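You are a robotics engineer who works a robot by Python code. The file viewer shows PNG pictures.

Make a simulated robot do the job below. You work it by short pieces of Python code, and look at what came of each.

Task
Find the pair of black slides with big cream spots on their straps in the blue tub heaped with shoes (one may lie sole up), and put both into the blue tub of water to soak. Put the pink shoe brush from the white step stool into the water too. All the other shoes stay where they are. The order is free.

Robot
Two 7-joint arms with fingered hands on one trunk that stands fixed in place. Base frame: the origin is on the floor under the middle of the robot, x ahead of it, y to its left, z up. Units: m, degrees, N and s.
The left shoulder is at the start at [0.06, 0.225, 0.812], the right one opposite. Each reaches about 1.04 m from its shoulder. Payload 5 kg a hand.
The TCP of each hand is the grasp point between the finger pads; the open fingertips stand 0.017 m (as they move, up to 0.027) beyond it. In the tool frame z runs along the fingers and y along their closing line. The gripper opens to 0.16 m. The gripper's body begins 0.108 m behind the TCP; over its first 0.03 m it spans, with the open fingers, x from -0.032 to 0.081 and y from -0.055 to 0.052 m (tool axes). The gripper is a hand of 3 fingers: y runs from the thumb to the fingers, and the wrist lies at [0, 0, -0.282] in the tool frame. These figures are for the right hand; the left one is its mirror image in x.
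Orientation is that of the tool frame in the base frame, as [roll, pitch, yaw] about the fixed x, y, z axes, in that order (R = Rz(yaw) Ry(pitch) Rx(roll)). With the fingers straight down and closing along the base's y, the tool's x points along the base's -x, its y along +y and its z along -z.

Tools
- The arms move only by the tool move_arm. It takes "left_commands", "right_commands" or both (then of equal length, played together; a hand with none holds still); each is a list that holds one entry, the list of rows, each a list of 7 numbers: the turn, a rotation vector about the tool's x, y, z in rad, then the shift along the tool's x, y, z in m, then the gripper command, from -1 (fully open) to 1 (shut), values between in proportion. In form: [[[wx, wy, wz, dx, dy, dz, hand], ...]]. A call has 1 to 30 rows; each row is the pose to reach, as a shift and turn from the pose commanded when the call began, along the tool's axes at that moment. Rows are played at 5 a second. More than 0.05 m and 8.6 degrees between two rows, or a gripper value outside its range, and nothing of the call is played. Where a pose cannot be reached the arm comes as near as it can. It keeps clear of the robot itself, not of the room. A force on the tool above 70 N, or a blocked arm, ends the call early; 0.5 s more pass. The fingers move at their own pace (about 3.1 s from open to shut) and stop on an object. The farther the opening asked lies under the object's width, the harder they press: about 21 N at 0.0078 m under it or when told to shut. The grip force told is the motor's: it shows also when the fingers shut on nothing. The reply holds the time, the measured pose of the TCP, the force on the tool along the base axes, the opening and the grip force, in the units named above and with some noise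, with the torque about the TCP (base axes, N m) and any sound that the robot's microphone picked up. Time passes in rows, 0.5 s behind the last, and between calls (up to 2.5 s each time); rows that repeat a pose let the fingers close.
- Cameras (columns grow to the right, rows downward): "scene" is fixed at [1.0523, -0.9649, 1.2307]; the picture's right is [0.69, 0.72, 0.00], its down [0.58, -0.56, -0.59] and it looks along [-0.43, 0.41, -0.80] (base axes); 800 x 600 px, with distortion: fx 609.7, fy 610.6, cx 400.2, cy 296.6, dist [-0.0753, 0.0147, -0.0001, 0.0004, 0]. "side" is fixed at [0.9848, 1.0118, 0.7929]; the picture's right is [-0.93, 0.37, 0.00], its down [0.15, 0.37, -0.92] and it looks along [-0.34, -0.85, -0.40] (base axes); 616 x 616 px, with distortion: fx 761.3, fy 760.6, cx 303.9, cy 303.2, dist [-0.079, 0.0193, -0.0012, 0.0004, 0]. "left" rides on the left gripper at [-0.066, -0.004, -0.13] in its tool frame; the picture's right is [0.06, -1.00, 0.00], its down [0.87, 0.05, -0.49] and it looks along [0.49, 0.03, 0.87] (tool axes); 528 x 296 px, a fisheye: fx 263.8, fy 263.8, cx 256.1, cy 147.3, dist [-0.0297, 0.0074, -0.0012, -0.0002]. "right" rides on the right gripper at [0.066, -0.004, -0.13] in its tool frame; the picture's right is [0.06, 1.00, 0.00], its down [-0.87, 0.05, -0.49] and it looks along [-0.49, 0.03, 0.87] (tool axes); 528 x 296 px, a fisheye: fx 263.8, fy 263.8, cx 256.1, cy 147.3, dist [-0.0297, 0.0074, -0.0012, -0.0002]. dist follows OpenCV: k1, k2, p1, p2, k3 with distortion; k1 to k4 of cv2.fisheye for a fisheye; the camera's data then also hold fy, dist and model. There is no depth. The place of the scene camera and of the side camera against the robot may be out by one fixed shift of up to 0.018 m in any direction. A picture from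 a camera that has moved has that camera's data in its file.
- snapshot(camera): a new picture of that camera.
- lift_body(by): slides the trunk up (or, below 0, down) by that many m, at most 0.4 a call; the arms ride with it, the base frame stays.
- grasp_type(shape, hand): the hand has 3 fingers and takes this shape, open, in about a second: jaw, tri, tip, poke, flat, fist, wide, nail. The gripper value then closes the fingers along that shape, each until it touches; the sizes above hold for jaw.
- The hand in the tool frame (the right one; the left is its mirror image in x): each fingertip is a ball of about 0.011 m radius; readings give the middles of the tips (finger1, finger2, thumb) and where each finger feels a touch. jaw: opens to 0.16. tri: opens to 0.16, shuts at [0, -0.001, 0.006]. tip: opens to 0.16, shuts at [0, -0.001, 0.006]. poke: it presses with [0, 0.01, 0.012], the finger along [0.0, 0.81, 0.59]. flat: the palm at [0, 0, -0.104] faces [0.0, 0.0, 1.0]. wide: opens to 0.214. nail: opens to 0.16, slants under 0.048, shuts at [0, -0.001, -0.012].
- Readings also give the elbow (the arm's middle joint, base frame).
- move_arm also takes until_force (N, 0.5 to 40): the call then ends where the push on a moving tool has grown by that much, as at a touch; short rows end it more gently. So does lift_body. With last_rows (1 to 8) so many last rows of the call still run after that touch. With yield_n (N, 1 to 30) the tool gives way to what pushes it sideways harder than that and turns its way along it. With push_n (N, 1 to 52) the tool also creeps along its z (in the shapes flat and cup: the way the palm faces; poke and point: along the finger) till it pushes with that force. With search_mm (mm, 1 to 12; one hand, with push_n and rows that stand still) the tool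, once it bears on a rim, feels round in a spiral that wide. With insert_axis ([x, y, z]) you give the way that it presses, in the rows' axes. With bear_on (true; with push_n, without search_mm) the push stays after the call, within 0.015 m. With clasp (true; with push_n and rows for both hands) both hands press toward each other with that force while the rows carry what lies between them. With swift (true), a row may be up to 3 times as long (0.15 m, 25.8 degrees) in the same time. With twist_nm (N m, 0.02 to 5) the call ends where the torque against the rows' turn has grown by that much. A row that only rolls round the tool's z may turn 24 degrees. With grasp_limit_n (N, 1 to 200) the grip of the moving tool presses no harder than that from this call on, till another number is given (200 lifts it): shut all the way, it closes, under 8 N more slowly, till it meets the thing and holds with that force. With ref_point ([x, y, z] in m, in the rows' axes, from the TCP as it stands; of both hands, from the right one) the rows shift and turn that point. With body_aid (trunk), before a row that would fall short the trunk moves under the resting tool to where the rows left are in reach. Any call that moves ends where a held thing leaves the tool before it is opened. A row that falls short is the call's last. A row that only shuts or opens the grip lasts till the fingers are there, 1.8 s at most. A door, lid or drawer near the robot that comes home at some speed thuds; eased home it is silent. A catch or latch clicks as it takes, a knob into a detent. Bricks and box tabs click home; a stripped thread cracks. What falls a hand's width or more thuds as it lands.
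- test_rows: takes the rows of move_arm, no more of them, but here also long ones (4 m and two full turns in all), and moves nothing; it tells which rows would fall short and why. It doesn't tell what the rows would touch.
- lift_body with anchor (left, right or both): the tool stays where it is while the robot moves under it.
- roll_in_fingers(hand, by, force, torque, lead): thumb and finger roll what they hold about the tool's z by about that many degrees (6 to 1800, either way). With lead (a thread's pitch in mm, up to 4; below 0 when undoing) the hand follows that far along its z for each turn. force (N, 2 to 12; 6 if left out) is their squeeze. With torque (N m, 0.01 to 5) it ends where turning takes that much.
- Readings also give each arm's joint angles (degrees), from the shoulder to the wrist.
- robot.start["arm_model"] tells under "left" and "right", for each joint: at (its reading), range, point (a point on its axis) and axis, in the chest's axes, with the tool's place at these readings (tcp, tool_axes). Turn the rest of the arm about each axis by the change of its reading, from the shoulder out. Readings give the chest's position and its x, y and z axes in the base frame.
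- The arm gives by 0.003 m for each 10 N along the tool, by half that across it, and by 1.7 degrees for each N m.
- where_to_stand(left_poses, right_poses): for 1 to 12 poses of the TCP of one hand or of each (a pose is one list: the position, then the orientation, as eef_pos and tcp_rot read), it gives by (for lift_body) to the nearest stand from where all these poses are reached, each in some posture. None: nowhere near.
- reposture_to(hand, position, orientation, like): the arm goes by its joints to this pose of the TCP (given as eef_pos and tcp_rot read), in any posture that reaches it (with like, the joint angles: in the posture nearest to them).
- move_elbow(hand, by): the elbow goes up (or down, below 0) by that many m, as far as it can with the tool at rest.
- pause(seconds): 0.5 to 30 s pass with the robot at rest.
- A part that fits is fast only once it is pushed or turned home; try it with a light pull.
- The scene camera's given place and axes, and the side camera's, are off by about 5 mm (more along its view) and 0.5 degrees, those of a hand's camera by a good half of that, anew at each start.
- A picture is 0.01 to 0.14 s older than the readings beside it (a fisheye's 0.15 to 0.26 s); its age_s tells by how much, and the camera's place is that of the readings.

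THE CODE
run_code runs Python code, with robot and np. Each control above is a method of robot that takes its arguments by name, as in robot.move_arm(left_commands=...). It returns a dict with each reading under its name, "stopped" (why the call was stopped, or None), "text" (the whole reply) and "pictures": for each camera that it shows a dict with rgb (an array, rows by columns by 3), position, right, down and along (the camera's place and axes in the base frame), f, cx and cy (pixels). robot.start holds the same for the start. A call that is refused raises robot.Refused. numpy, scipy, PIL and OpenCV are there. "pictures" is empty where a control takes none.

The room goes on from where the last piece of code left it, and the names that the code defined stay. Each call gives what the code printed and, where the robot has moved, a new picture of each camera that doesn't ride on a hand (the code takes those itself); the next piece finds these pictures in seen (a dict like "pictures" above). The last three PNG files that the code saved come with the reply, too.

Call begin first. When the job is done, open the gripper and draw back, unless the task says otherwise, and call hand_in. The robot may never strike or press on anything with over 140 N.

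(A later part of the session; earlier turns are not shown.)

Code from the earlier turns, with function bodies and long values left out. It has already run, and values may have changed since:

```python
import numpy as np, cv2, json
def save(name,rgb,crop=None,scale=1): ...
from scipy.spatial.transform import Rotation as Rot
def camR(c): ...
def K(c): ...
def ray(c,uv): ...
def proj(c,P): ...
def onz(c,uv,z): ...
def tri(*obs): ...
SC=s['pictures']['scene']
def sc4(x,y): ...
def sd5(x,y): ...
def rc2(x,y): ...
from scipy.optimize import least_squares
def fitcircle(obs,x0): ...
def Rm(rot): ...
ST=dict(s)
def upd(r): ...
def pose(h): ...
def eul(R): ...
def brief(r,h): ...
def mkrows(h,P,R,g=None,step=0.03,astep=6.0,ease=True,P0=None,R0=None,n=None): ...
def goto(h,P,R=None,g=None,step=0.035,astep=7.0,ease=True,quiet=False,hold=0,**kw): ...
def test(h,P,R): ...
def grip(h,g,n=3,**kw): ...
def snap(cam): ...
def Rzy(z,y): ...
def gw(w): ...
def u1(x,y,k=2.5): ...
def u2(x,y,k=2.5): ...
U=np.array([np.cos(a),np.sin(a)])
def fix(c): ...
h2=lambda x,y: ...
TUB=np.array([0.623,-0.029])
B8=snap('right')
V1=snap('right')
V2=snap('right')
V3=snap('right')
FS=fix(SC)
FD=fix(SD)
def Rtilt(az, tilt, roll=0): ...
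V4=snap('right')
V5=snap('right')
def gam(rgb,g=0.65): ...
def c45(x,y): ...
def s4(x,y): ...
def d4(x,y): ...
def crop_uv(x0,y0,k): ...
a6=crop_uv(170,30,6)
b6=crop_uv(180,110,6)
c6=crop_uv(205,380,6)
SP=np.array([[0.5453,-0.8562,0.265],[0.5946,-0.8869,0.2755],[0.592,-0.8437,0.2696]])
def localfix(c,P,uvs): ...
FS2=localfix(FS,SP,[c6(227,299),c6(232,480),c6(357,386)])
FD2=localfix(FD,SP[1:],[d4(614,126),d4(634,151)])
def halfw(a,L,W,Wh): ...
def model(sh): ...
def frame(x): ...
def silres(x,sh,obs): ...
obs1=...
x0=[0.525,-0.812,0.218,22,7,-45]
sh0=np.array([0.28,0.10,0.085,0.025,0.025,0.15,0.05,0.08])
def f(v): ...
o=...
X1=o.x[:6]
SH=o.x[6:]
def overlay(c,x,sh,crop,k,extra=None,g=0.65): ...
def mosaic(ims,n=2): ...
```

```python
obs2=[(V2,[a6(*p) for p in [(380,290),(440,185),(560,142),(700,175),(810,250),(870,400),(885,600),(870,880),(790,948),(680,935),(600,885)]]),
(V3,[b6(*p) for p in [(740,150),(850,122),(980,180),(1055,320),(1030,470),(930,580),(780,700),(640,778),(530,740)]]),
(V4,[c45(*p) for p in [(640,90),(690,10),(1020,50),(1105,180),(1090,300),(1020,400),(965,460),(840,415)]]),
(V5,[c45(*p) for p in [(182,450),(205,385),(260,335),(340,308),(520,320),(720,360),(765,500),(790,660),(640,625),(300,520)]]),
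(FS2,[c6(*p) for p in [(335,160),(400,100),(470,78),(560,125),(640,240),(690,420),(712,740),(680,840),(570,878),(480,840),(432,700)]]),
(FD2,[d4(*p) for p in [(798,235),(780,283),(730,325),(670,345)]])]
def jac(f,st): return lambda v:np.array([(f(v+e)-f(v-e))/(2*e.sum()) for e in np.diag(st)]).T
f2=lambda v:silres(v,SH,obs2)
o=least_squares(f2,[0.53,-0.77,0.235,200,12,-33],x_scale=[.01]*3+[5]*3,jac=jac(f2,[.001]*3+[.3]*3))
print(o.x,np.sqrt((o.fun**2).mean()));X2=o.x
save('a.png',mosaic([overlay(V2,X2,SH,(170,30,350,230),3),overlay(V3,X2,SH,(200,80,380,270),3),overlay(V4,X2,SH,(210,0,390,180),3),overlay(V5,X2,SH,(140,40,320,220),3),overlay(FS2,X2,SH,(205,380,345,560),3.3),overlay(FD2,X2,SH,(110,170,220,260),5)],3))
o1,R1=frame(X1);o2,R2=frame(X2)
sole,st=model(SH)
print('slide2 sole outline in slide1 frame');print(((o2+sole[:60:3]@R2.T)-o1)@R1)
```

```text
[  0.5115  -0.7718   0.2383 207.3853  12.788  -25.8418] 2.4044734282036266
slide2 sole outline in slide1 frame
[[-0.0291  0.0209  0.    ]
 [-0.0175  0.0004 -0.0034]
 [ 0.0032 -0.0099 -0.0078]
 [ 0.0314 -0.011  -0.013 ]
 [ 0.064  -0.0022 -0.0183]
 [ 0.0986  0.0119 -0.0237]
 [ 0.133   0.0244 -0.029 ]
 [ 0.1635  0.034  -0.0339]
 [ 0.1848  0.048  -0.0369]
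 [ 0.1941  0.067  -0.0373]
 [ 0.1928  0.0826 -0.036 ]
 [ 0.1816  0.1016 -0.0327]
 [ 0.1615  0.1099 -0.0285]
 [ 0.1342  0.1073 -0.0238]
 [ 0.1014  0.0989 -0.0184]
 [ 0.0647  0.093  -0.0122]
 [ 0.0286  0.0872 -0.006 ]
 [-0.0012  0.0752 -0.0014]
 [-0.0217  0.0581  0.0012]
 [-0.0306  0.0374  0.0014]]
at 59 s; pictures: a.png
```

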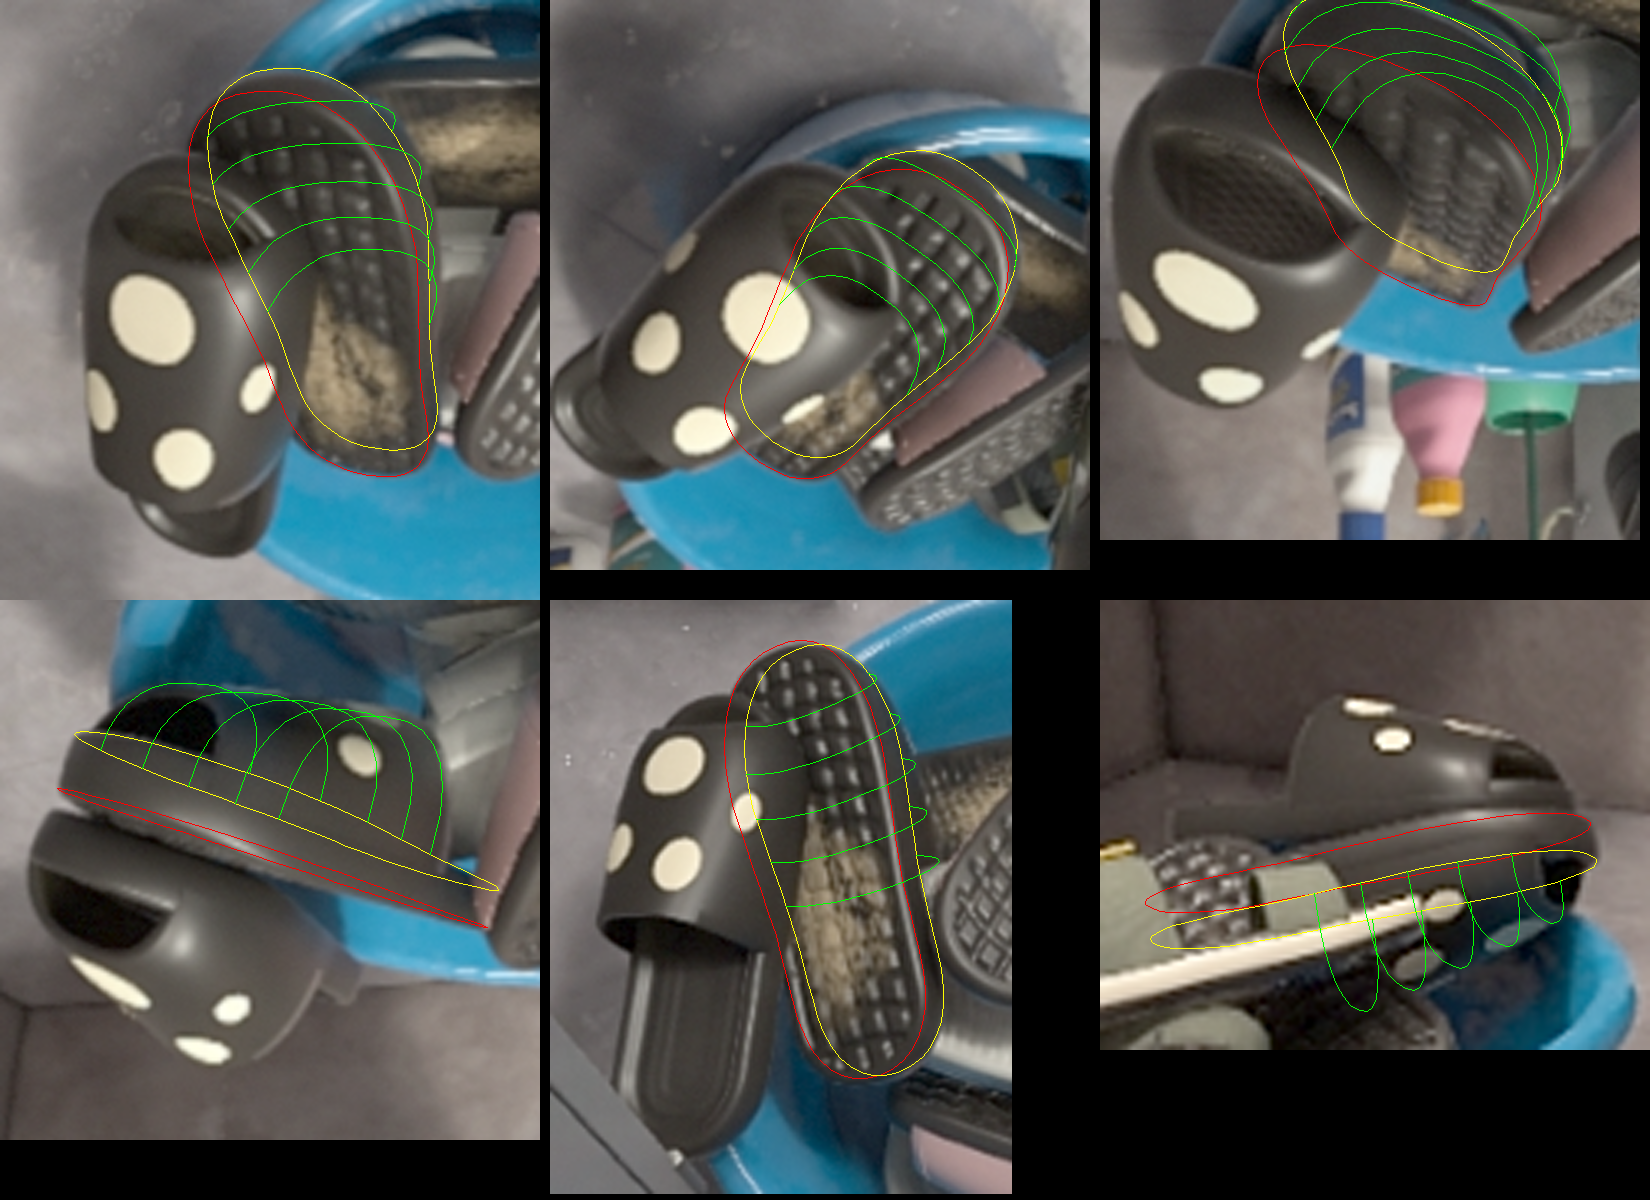

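```python
X1g=X1.copy();X1g[3]=20.5
o1,R1=frame(X1g);A,Bv,C=R1.T
ang=np.radians(42)
Rg1=Rzy(-C*np.cos(ang)+A*np.sin(ang),-Bv)
tipc=o1+R1@[0.097,0.0005,0.017]
Pg1=tipc-0.006*Rg1[:,2]
print(Pg1,eul(Rg1),'wrist',Pg1-0.282*Rg1[:,2],np.linalg.norm(Pg1-0.282*Rg1[:,2]-[0.06,-0.225,0.612]))
r=goto('right',[0.52,-0.73,0.43],Rtilt(-50,30))
r=goto('right',[0.52,-0.73,0.43],Rtilt(-50,30,90),astep=8)
r=goto('right',[0.52,-0.73,0.43],Rtilt(-50,30,178),astep=8)
test('right',Pg1+0.11*C,Rg1)
```

```text
[ 0.5815 -0.8759  0.231 ] [-156.6382  -29.486   -59.3888] wrist [ 0.4204 -0.8232  0.4564] 0.7155180572558959
t 60.1 stopped None | pos [ 0.5196 -0.7279  0.43  ] rot [179.9  30.  130.2] F [0.3 0.3 0.3] T [ 0.03  0.01 -0.01] w 0.1601 gf 0.1 J [   1.4   35.1  -60.   100.6   47.9   21.7 -137.8]
   > right joints allow a turn about the tool's z of: [340.0, -130.0]
t 63.9 stopped None | pos [ 0.5191 -0.7293  0.4295] rot [149.9   0.4  40. ] F [ 0.3 -0.7  0.5] T [0.02 0.02 0.01] w 0.1601 gf 0.0 J [ -5.9  48.8 -79.  100.3  68.4  38.1 -66.1]
   > right joints allow a turn about the tool's z of: [250.0, -220.0]
t 67.6 stopped None | pos [ 0.5193 -0.7307  0.4305] rot [178.8 -29.8 -47.7] F [-0.8  0.4  0.3] T [ 0.01  0.   -0.02] w 0.1601 gf 0.0 J [ -6.8  59.3 -90.3  99.8  73.9  53.2  15.8]
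   > right joints allow a turn about the tool's z of: [160.0, -300.0]
every row is in reach
right fingertips at the last pose, as now bent (base frame): [[0.518, -0.985, 0.303], [0.504, -0.963, 0.288], [0.635, -0.858, 0.361]]
at 68 s; pictures: scene, side
```

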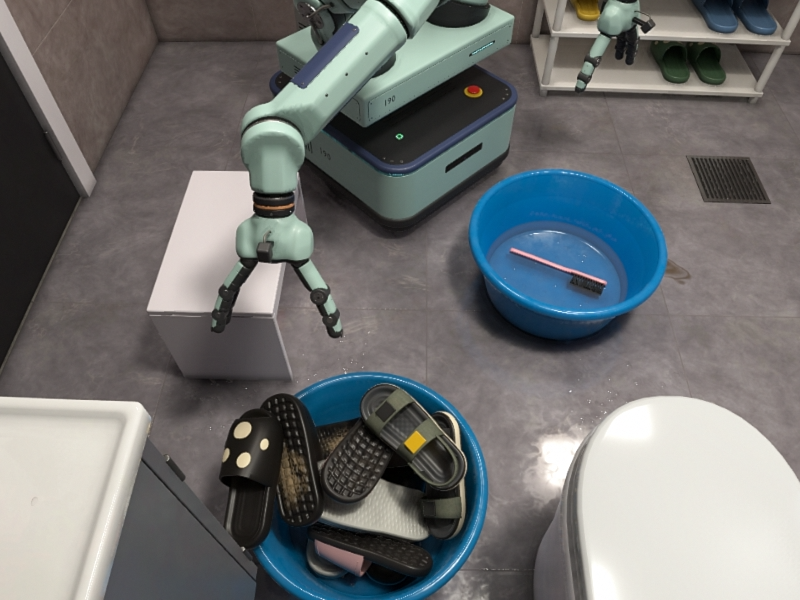

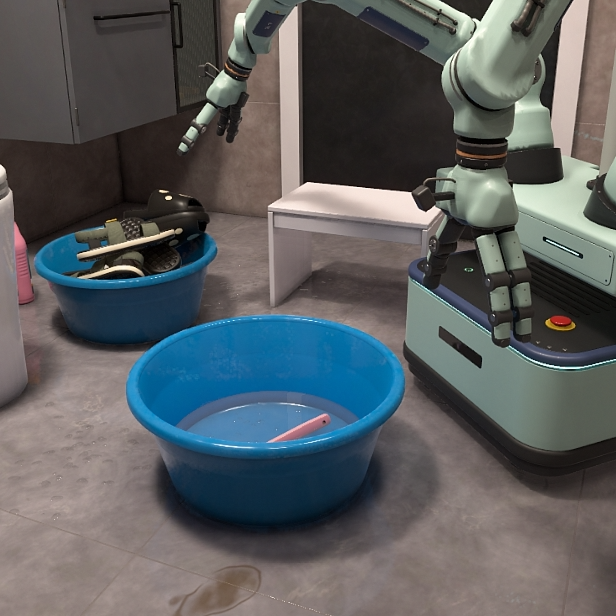

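```python
print(ST['right_elbow'])
r=goto('right',Pg1+0.15*C+[0,0,0.02],Rg1,g=gw(0.128))
print(ST['right_elbow'])
r=goto('right',Pg1+0.10*C,Rg1,step=0.02)
robot.pause(seconds=0.5); W1=snap('right')
print(ST['right_fingertips'])
tips=Pg1+np.array(ST['right_fingertips'])@Rg1.T
print('tips in slide frame',(tips-o1)@R1)
save('a.png',overlay(W1,X1,SH,(0,0,528,296),3,tips))
```

```text
[0.4091, -0.2921, 0.8029]
t 69.9 stopped None | pos [ 0.5641 -0.9302  0.3902] rot [-156.3  -29.7  -59.7] F [ 0.  -0.1  0.5] T [-0.03  0.04  0.01] w 0.1269 gf 0.0 J [ 41.9  65.6 -73.1  40.3  73.8  75.8  29.3]
   > right joints allow a turn about the tool's z of: [140.0, -210.0]
[0.3102, -0.5378, 0.6645]
t 71.5 stopped None | pos [ 0.5686 -0.9127  0.3221] rot [-156.3  -29.7  -59.6] F [ 0.  -0.1  0.4] T [ 0.02  0.01 -0.01] w 0.1269 gf 0.0 J [ 39.8  69.  -70.6  46.3  79.   70.4  24.6]
   > right joints allow a turn about the tool's z of: [140.0, -200.0]
[[0.0146, 0.0741, 0.0056], [-0.0144, 0.0749, 0.0062], [0.0002, -0.0761, 0.0051]]
tips in slide frame [[ 0.1076 -0.0736  0.0271]
 [ 0.0864 -0.0744  0.0072]
 [ 0.0965  0.0766  0.0178]]
at 72 s; pictures: scene, side, a.png
```

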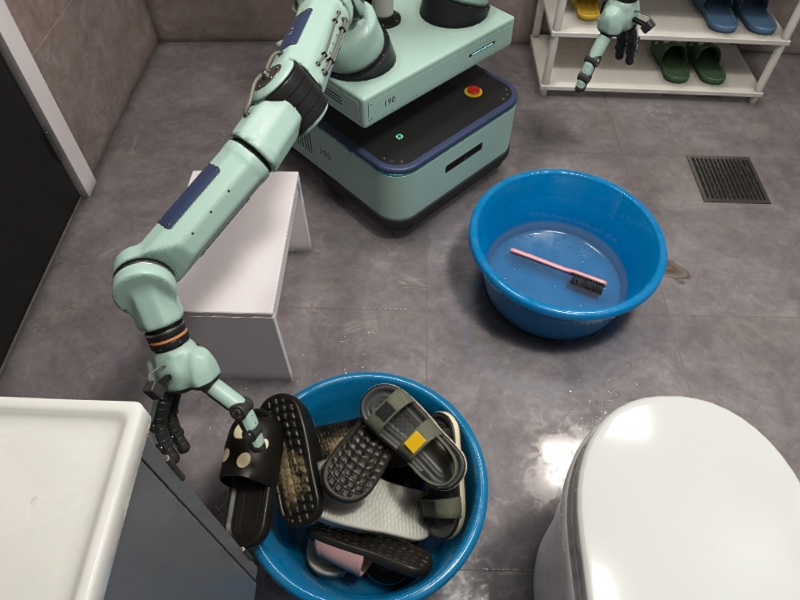

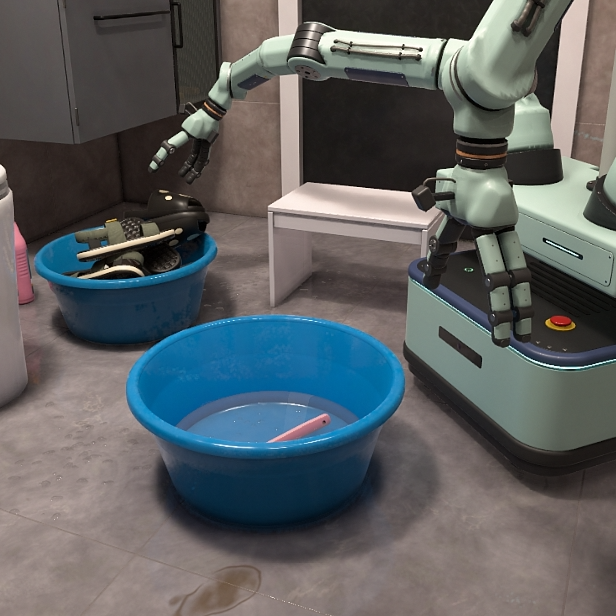

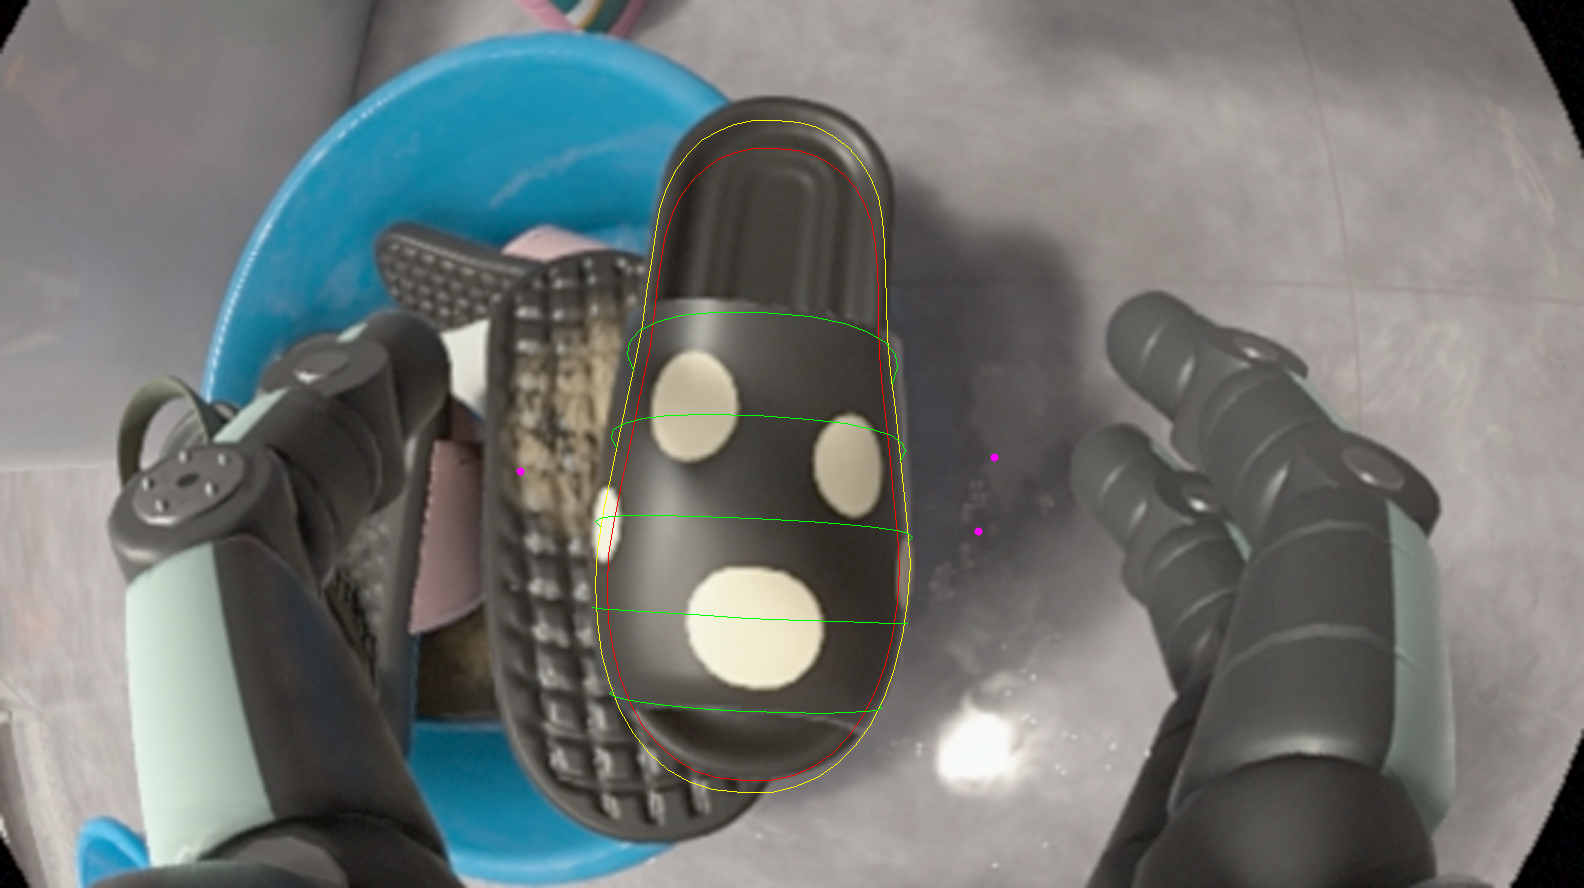

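```python
Pg1=Pg1+0.003*A
r=goto('right',Pg1+0.04*C,Rg1,step=0.015)
r=goto('right',Pg1,Rg1,step=0.008,until_force=3)
robot.pause(seconds=0.5); W2=snap('right')
P,R=pose('right');tips=P+np.array(ST['right_fingertips'])@R.T
print('tips in slide frame',(tips-o1)@R1)
save('a.png',overlay(W2,X1,SH,(0,0,528,296),3,tips))
D=snap('side');S=snap('scene')
save('b.png',mosaic([cv2.resize(gam(D['rgb'])[150:280,110:240],None,fx=6,fy=6,interpolation=cv2.INTER_CUBIC),cv2.resize(gam(S['rgb'])[380:560,170:350],None,fx=4.3,fy=4.3,interpolation=cv2.INTER_CUBIC)]))
```

```text
t 73.7 stopped None | pos [ 0.5778 -0.8912  0.2666] rot [-157.   -29.4  -59.4] F [-0.7  0.2  0.1] T [0.02 0.04 0.02] w 0.1269 gf 0.1 J [ 38.5  72.1 -67.5  49.   82.1  64.9  22.7]
   > right joints allow a turn about the tool's z of: [150.0, -200.0]
t 76.1 stopped None | pos [ 0.5846 -0.8774  0.2318] rot [-156.4  -29.2  -59. ] F [-0.4  0.1 -0.2] T [-0.02 -0.03  0.02] w 0.1269 gf 0.0 J [ 38.6  75.1 -66.9  49.   85.8  63.4  20.7]
   > right joints allow a turn about the tool's z of: [150.0, -190.0]
tips in slide frame [[ 0.1112 -0.072   0.0276]
 [ 0.09   -0.0729  0.0079]
 [ 0.099   0.0781  0.0189]]
at 77 s; pictures: scene, side, a.png, b.png
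```

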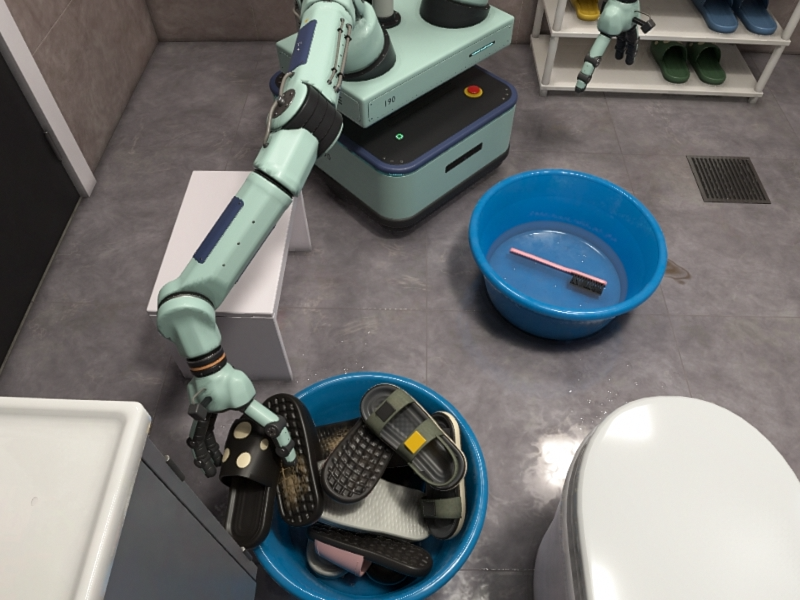

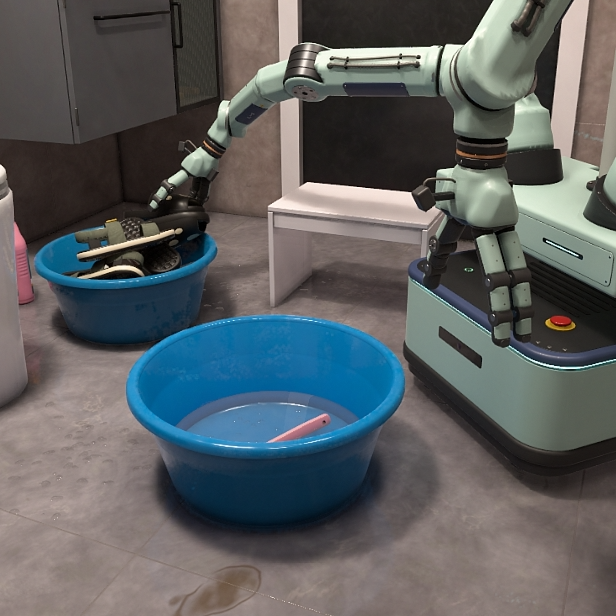

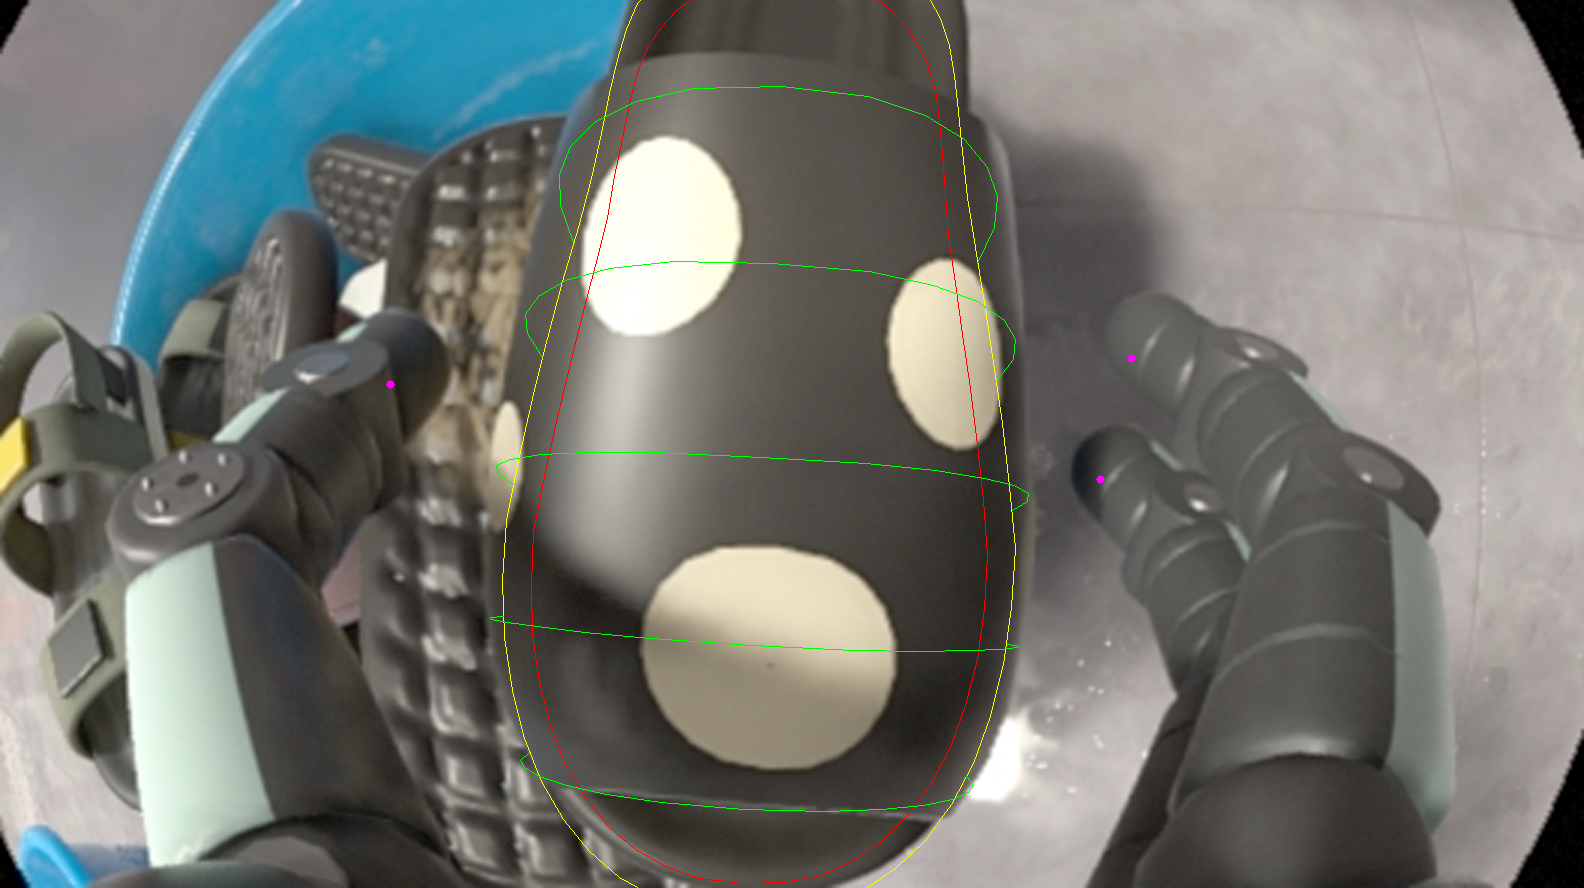

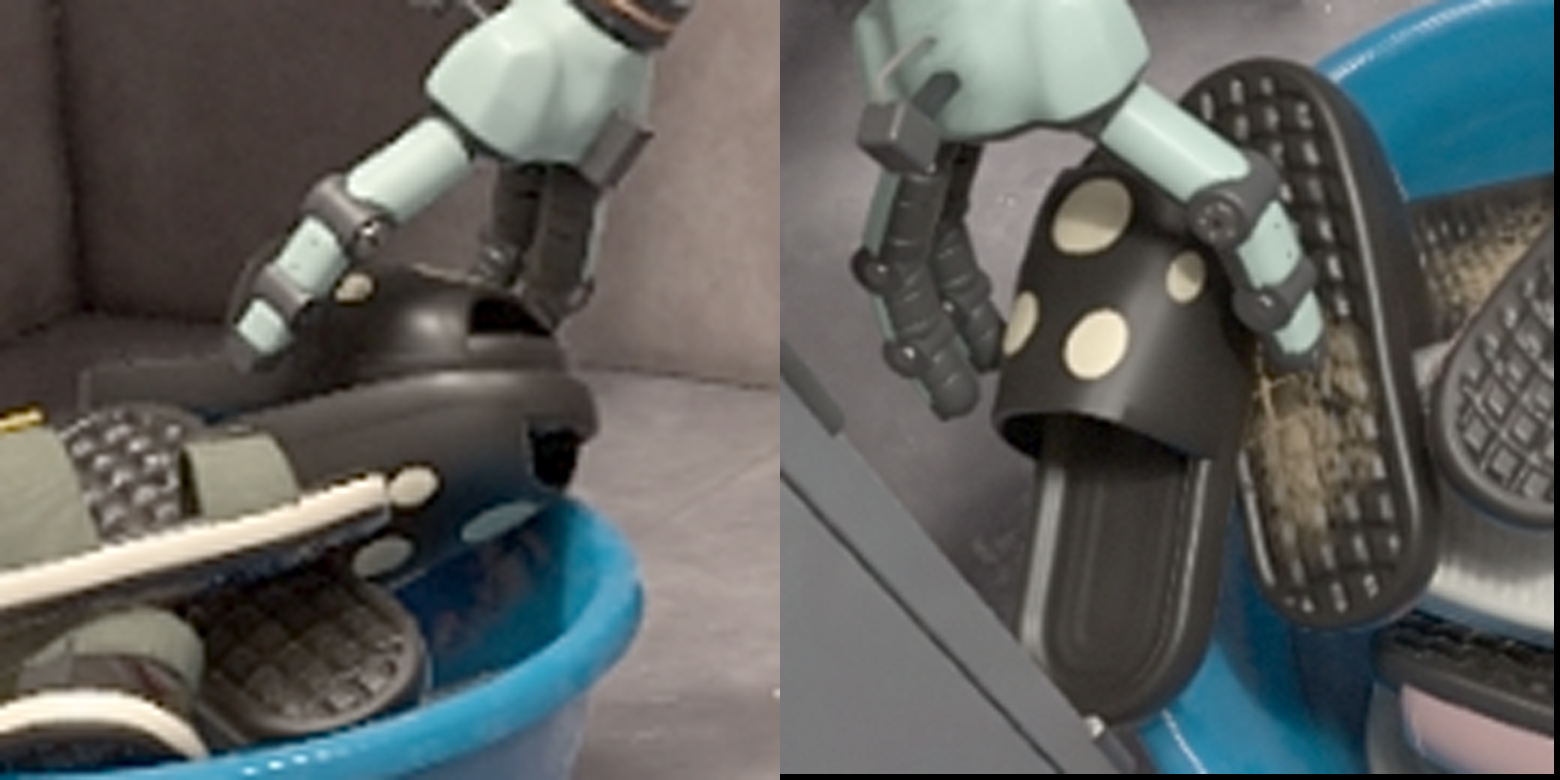

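```python
Pg1b=Pg1-0.003*C-0.0015*Bv
r=goto('right',Pg1b,Rg1,step=0.004,until_force=3)
r=grip('right',1,n=5,grasp_limit_n=20)
P,R=pose('right')
print(ST['right_fingertips'])
if ST.get('right_touch') is not None: print('touch in slide frame',((P+np.array(ST['right_touch'])@R.T)-o1)@R1)
W3=snap('right');save('a.png',gam(W3['rgb']),None,2.5)
```

```text
t 77.6 stopped None | pos [ 0.5818 -0.8792  0.2265] rot [-156.8  -29.7  -59.3] F [ 0.   0.  -0.8] T [ 0.01 -0.02  0.01] w 0.1269 gf 0.1 J [ 38.4  75.3 -66.5  49.8  86.9  62.   20.2]
   > right joints allow a turn about the tool's z of: [150.0, -190.0]
t 80.5 stopped None | pos [ 0.5818 -0.8791  0.2267] rot [-156.9  -29.8  -59.3] F [ 0.9  0.  -0.4] T [0.   0.   0.01] w 0.0833 gf 20.2 J [ 38.3  75.3 -66.4  49.9  86.9  61.9  20. ]
   > right_touch: [[0.0149, 0.0396, 0.0077], [-0.0149, 0.0443, 0.0064], [-0.0012, -0.0479, 0.0047]]
   > right joints allow a turn about the tool's z of: [150.0, -190.0]
[[0.0149, 0.0468, 0.0062], [-0.0155, 0.0517, 0.0064], [-0.0008, -0.0568, 0.0042]]
touch in slide frame [[ 0.1123 -0.0424  0.0231]
 [ 0.0893 -0.0472  0.0041]
 [ 0.0983  0.0451  0.0141]]
at 81 s; pictures: scene, side, a.png
```

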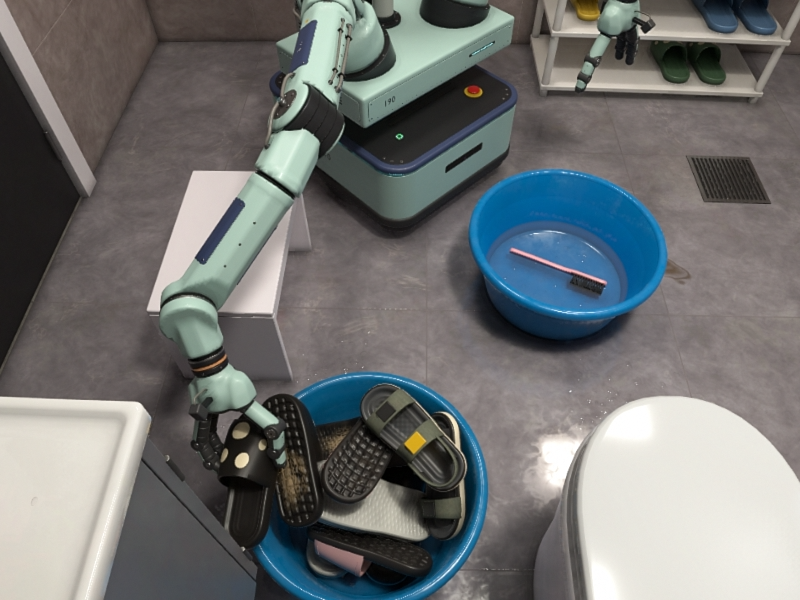

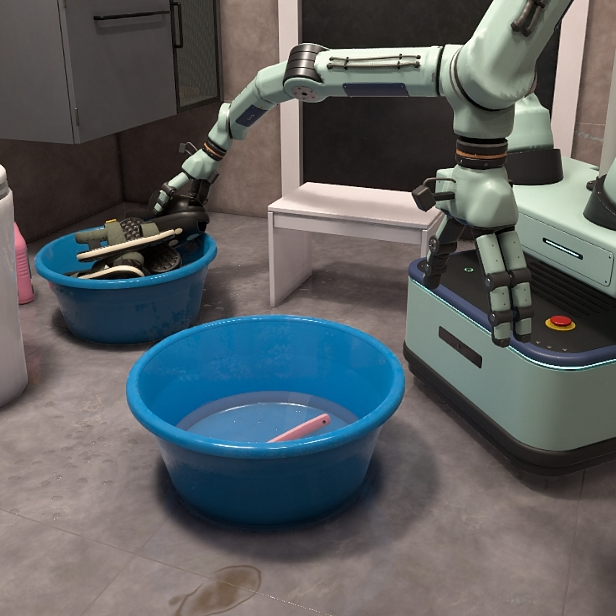

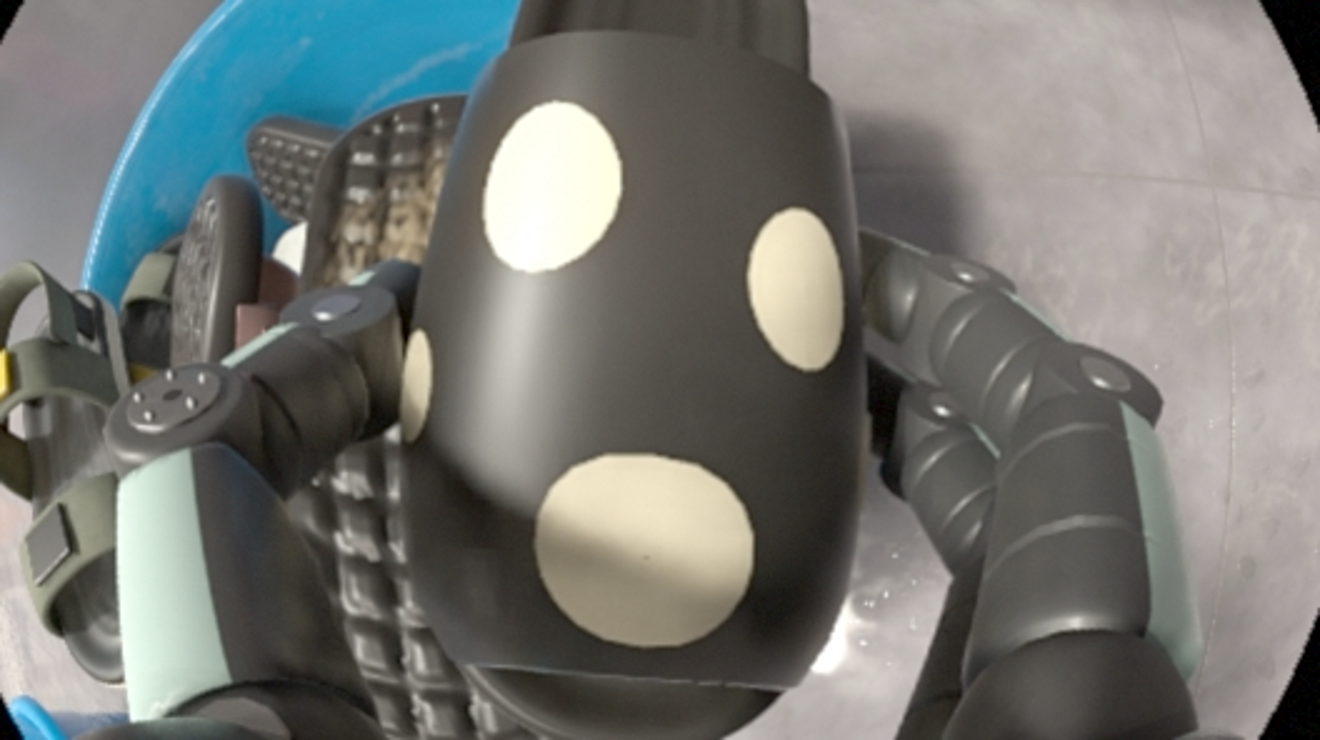

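```python
P,R=pose('right')
r=goto('right',P+0.012*C+[0,0,0.015],Rg1,step=0.006)
r=goto('right',P+0.012*C+[0,0,0.11]-0.03*A,Rg1,step=0.02)
r=upd(robot.pause(seconds=1)); print(r['right_force'],r.get('right_mean force'))
W4=snap('right');save('a.png',gam(W4['rgb']),None,2.5)
```

```text
t 82.2 stopped None | pos [ 0.5814 -0.8835  0.2525] rot [-156.4  -29.1  -59.5] F [ 0.4  0.  -1.1] T [ 0.01  0.02 -0.01] w 0.0833 gf 19.5 J [ 38.2  73.2 -67.1  49.7  83.8  64.2  21.8]
   > right_touch: [[0.0157, 0.0402, 0.0063], [-0.0155, 0.0435, 0.0058], [-0.0016, -0.0482, 0.0052]]
   > right joints allow a turn about the tool's z of: [150.0, -190.0]
t 84.2 stopped None | pos [ 0.5585 -0.8618  0.3527] rot [-156.8  -29.5  -59.4] F [-0.9 -0.8 -1.3] T [-0.01 -0.04  0.01] w 0.0833 gf 20.2 J [ 28.7  62.5 -71.2  66.2  79.1  69.6  15.3]
   > right_touch: [[0.0149, 0.0399, 0.0066], [-0.0143, 0.0436, 0.0057], [-0.001, -0.0474, 0.0049]]
   > right joints allow a turn about the tool's z of: [150.0, -190.0]
[0.4, -0.1, -1.1] [-0.16, 0.22, -1.27]
at 85 s; pictures: scene, side, a.png
```

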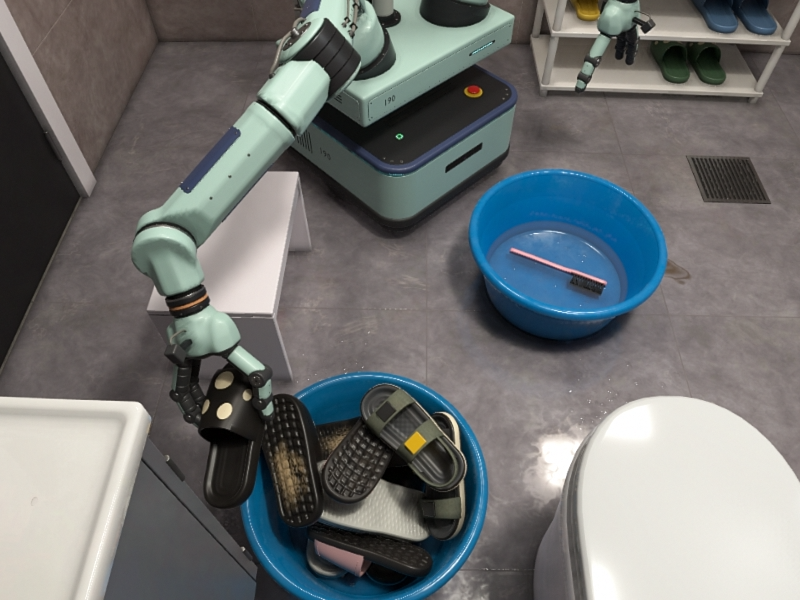

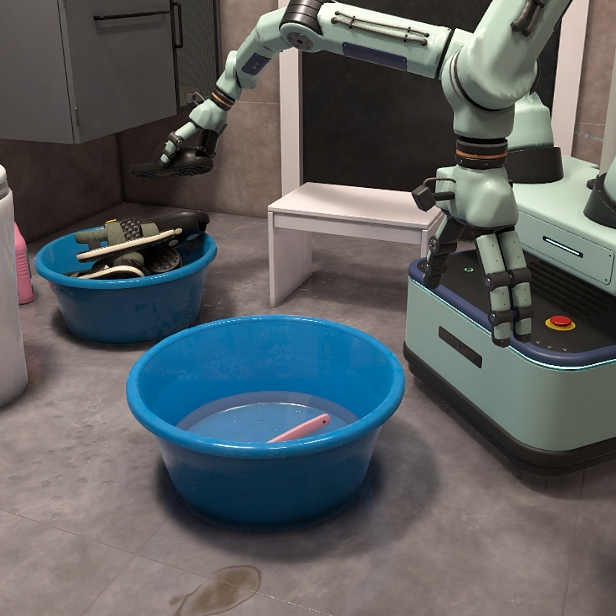

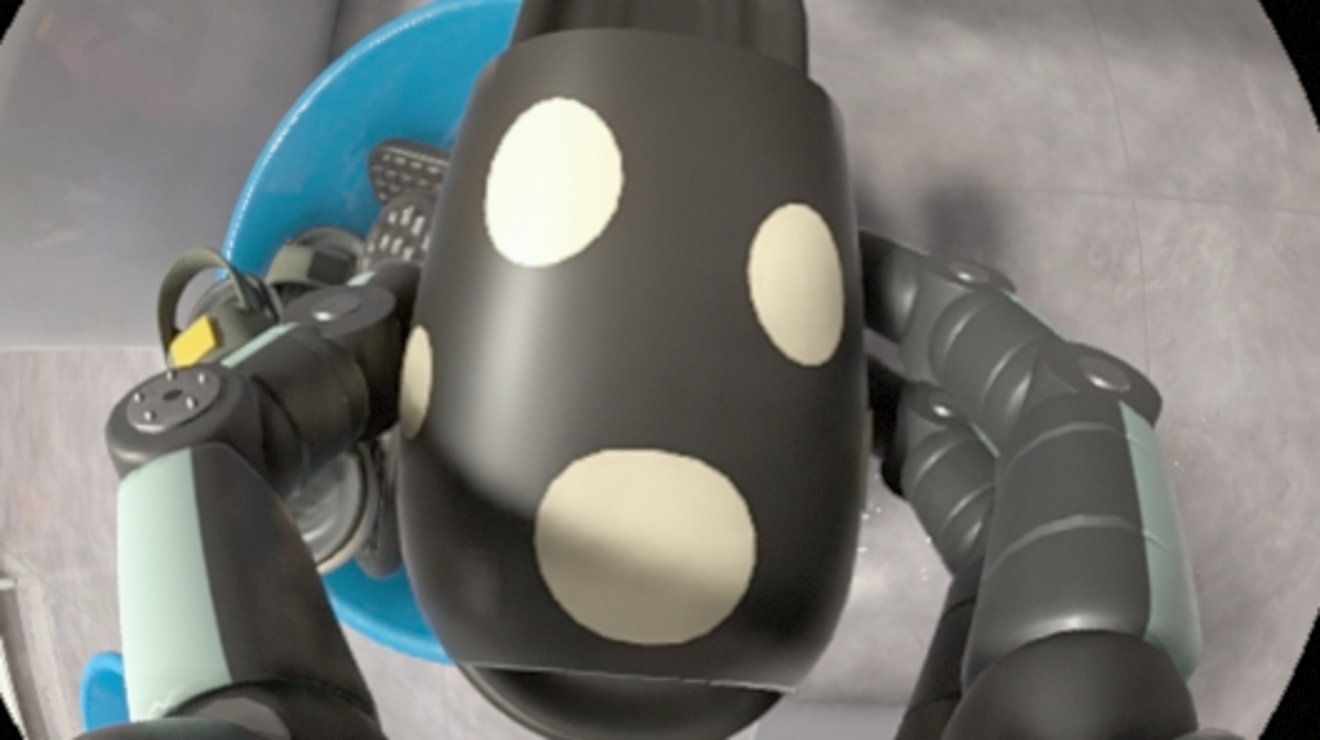

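```python
r=goto('left',[0.42,0.38,0.45],None)
print('brush',onz(fix(seen['scene']),(513,250),0.045),onz(fix(seen['scene']),(606,283),0.045),onz(B8,h2(518,225),0.045),onz(B8,h2(539,3),0.045))
def Rflip(az,tilt,lean=0):
    # camera on top; lean>0 moves the wrist to the right of the heading
    return Rot.from_euler('z',az,degrees=True).as_matrix()@Rot.from_euler('x',lean,degrees=True).as_matrix()@Rtilt(0,tilt,180)
print(Rflip(0,35,10))
r=goto('right',[0.54,-0.72,0.42],Rflip(-40,38,8),step=0.03)
print(ST['right_elbow'])
r=goto('right',[0.60,-0.38,0.40],Rflip(-10,38,5),step=0.03)
print(ST['right_elbow'])
V=np.array([-U[1],U[0]])
XY=TUB+0.07*V-0.005*U
test('right',[*XY,0.30],Rflip(20,36,8))
```

```text
t 86.9 stopped None | pos [0.4182 0.3815 0.4502] rot [-179.9    0.   180. ] F [0.6 0.  0. ] T [-0.01  0.   -0.02] w 0.1601 gf 0.0 J [-17.4  10.6 -37.1 127.  -31.9  46.   73.9]
   > right_touch: [[0.0149, 0.0405, 0.0073], [-0.0147, 0.0436, 0.0055], [-0.0014, -0.0482, 0.0055]]
   > left joints allow a turn about the tool's z of: [250.0, -250.0]
brush [ 0.5034 -0.0515  0.045 ] [0.7315 0.0336 0.045 ] [0.7345 0.0244 0.045 ] [ 0.5638 -0.0335  0.045 ]
[[ 0.8192  0.      0.5736]
 [-0.0996 -0.9848  0.1422]
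 [ 0.5649 -0.1736 -0.8067]]
t 88.9 stopped None | pos [ 0.5392 -0.7208  0.4193] rot [-170.2  -37.8  -45.7] F [-0.1 -0.5 -1.3] T [ 0.    0.04 -0.02] w 0.0832 gf 20.0 J [ -2.   50.9 -79.9 105.2  91.4  54.5 -10.9]
   > right_touch: [[0.0148, 0.0393, 0.0071], [-0.015, 0.0443, 0.0063], [-0.0007, -0.0475, 0.0049]]
   > right joints allow a turn about the tool's z of: [180.0, -160.0]
[0.377, -0.3336, 0.8342]
t 92.9 stopped None | pos [ 0.6017 -0.3798  0.4011] rot [-173.4  -37.7  -14.1] F [-0.4  0.6 -1.9] T [-0.02 -0.02 -0.02] w 0.0832 gf 20.0 J [-37.5  54.5 -77.3 129.4 106.3  52.6 -34.7]
   > right_touch: [[0.015, 0.0397, 0.0071], [-0.0149, 0.0435, 0.0061], [-0.0009, -0.048, 0.0058]]
   > right joints allow a turn about the tool's z of: [260.0, -140.0]
[0.348, -0.1397, 0.8821]
every row is in reach
right fingertips at the last pose, as now bent (base frame): [[0.626, -0.004, 0.298], [0.605, -0.015, 0.28], [0.579, 0.09, 0.304]]
at 93 s; pictures: scene, side
```

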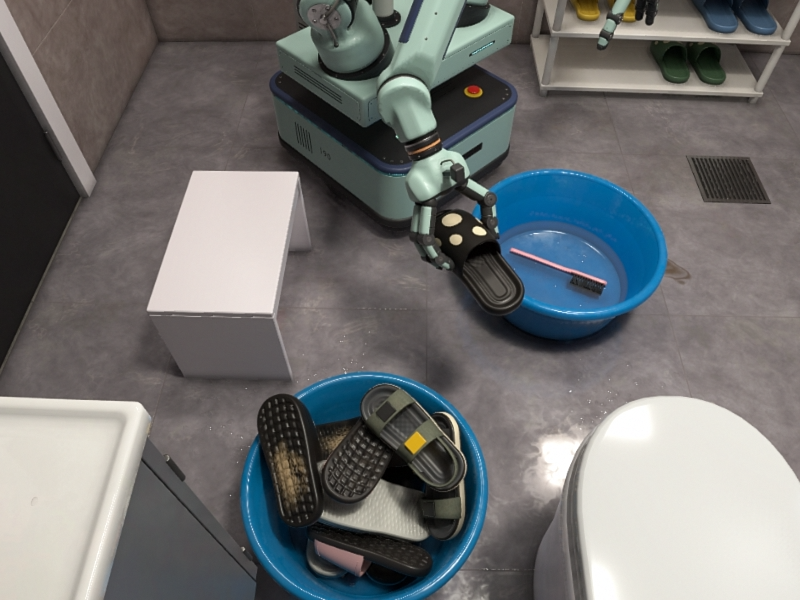

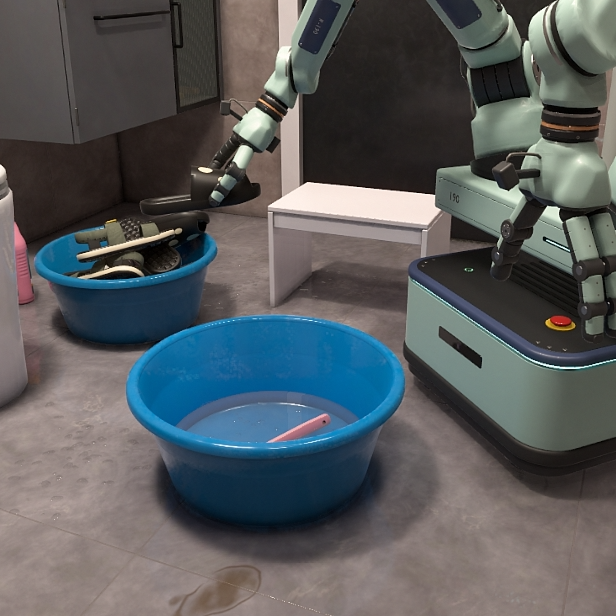

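```python
XY=TUB-0.068*V-0.008*U
Rp1=Rflip(20,37,-5)
r=goto('right',[*XY,0.30],Rp1,step=0.03)
print(ST['right_elbow'])
test('right',[*XY,0.05],Rp1)
r=goto('right',[*XY,0.12],Rp1,step=0.025)
print(ST['right_elbow'])
W5=snap('right');save('a.png',gam(W5['rgb'],0.8),None,2.5)
```

```text
t 96.6 stopped None | pos [ 0.6398 -0.0963  0.3   ] rot [173.6 -36.9  23.6] F [ 0.5  0.2 -1. ] T [0.03 0.05 0.01] w 0.0832 gf 20.3 J [-56.9  78.2 -62.2 122.9 125.2  50.6 -43.6]
   > right_touch: [[0.0158, 0.0394, 0.0074], [-0.0153, 0.0438, 0.006], [-0.0009, -0.0493, 0.0053]]
   > right joints allow a turn about the tool's z of: [260.0, -150.0]
[0.3071, 0.0491, 0.7777]
every row is in reach
right fingertips at the last pose, as now bent (base frame): [[0.669, -0.133, 0.059], [0.649, -0.148, 0.041], [0.622, -0.041, 0.042]]
t 99.2 stopped None | pos [ 0.6378 -0.0953  0.12  ] rot [173.6 -36.9  23.5] F [ 0.2  0.  -1.3] T [-0.05  0.01  0.02] w 0.0832 gf 20.7 J [-48.9 102.  -54.9 109.9 143.3  57.5 -49.4]
   > right_touch: [[0.0153, 0.0388, 0.0078], [-0.0153, 0.0435, 0.0051], [-0.0018, -0.0487, 0.0048]]
   > right joints allow a turn about the tool's z of: [270.0, -140.0]
[0.3377, 0.0635, 0.6062]
at 99 s; pictures: scene, side, a.png
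```

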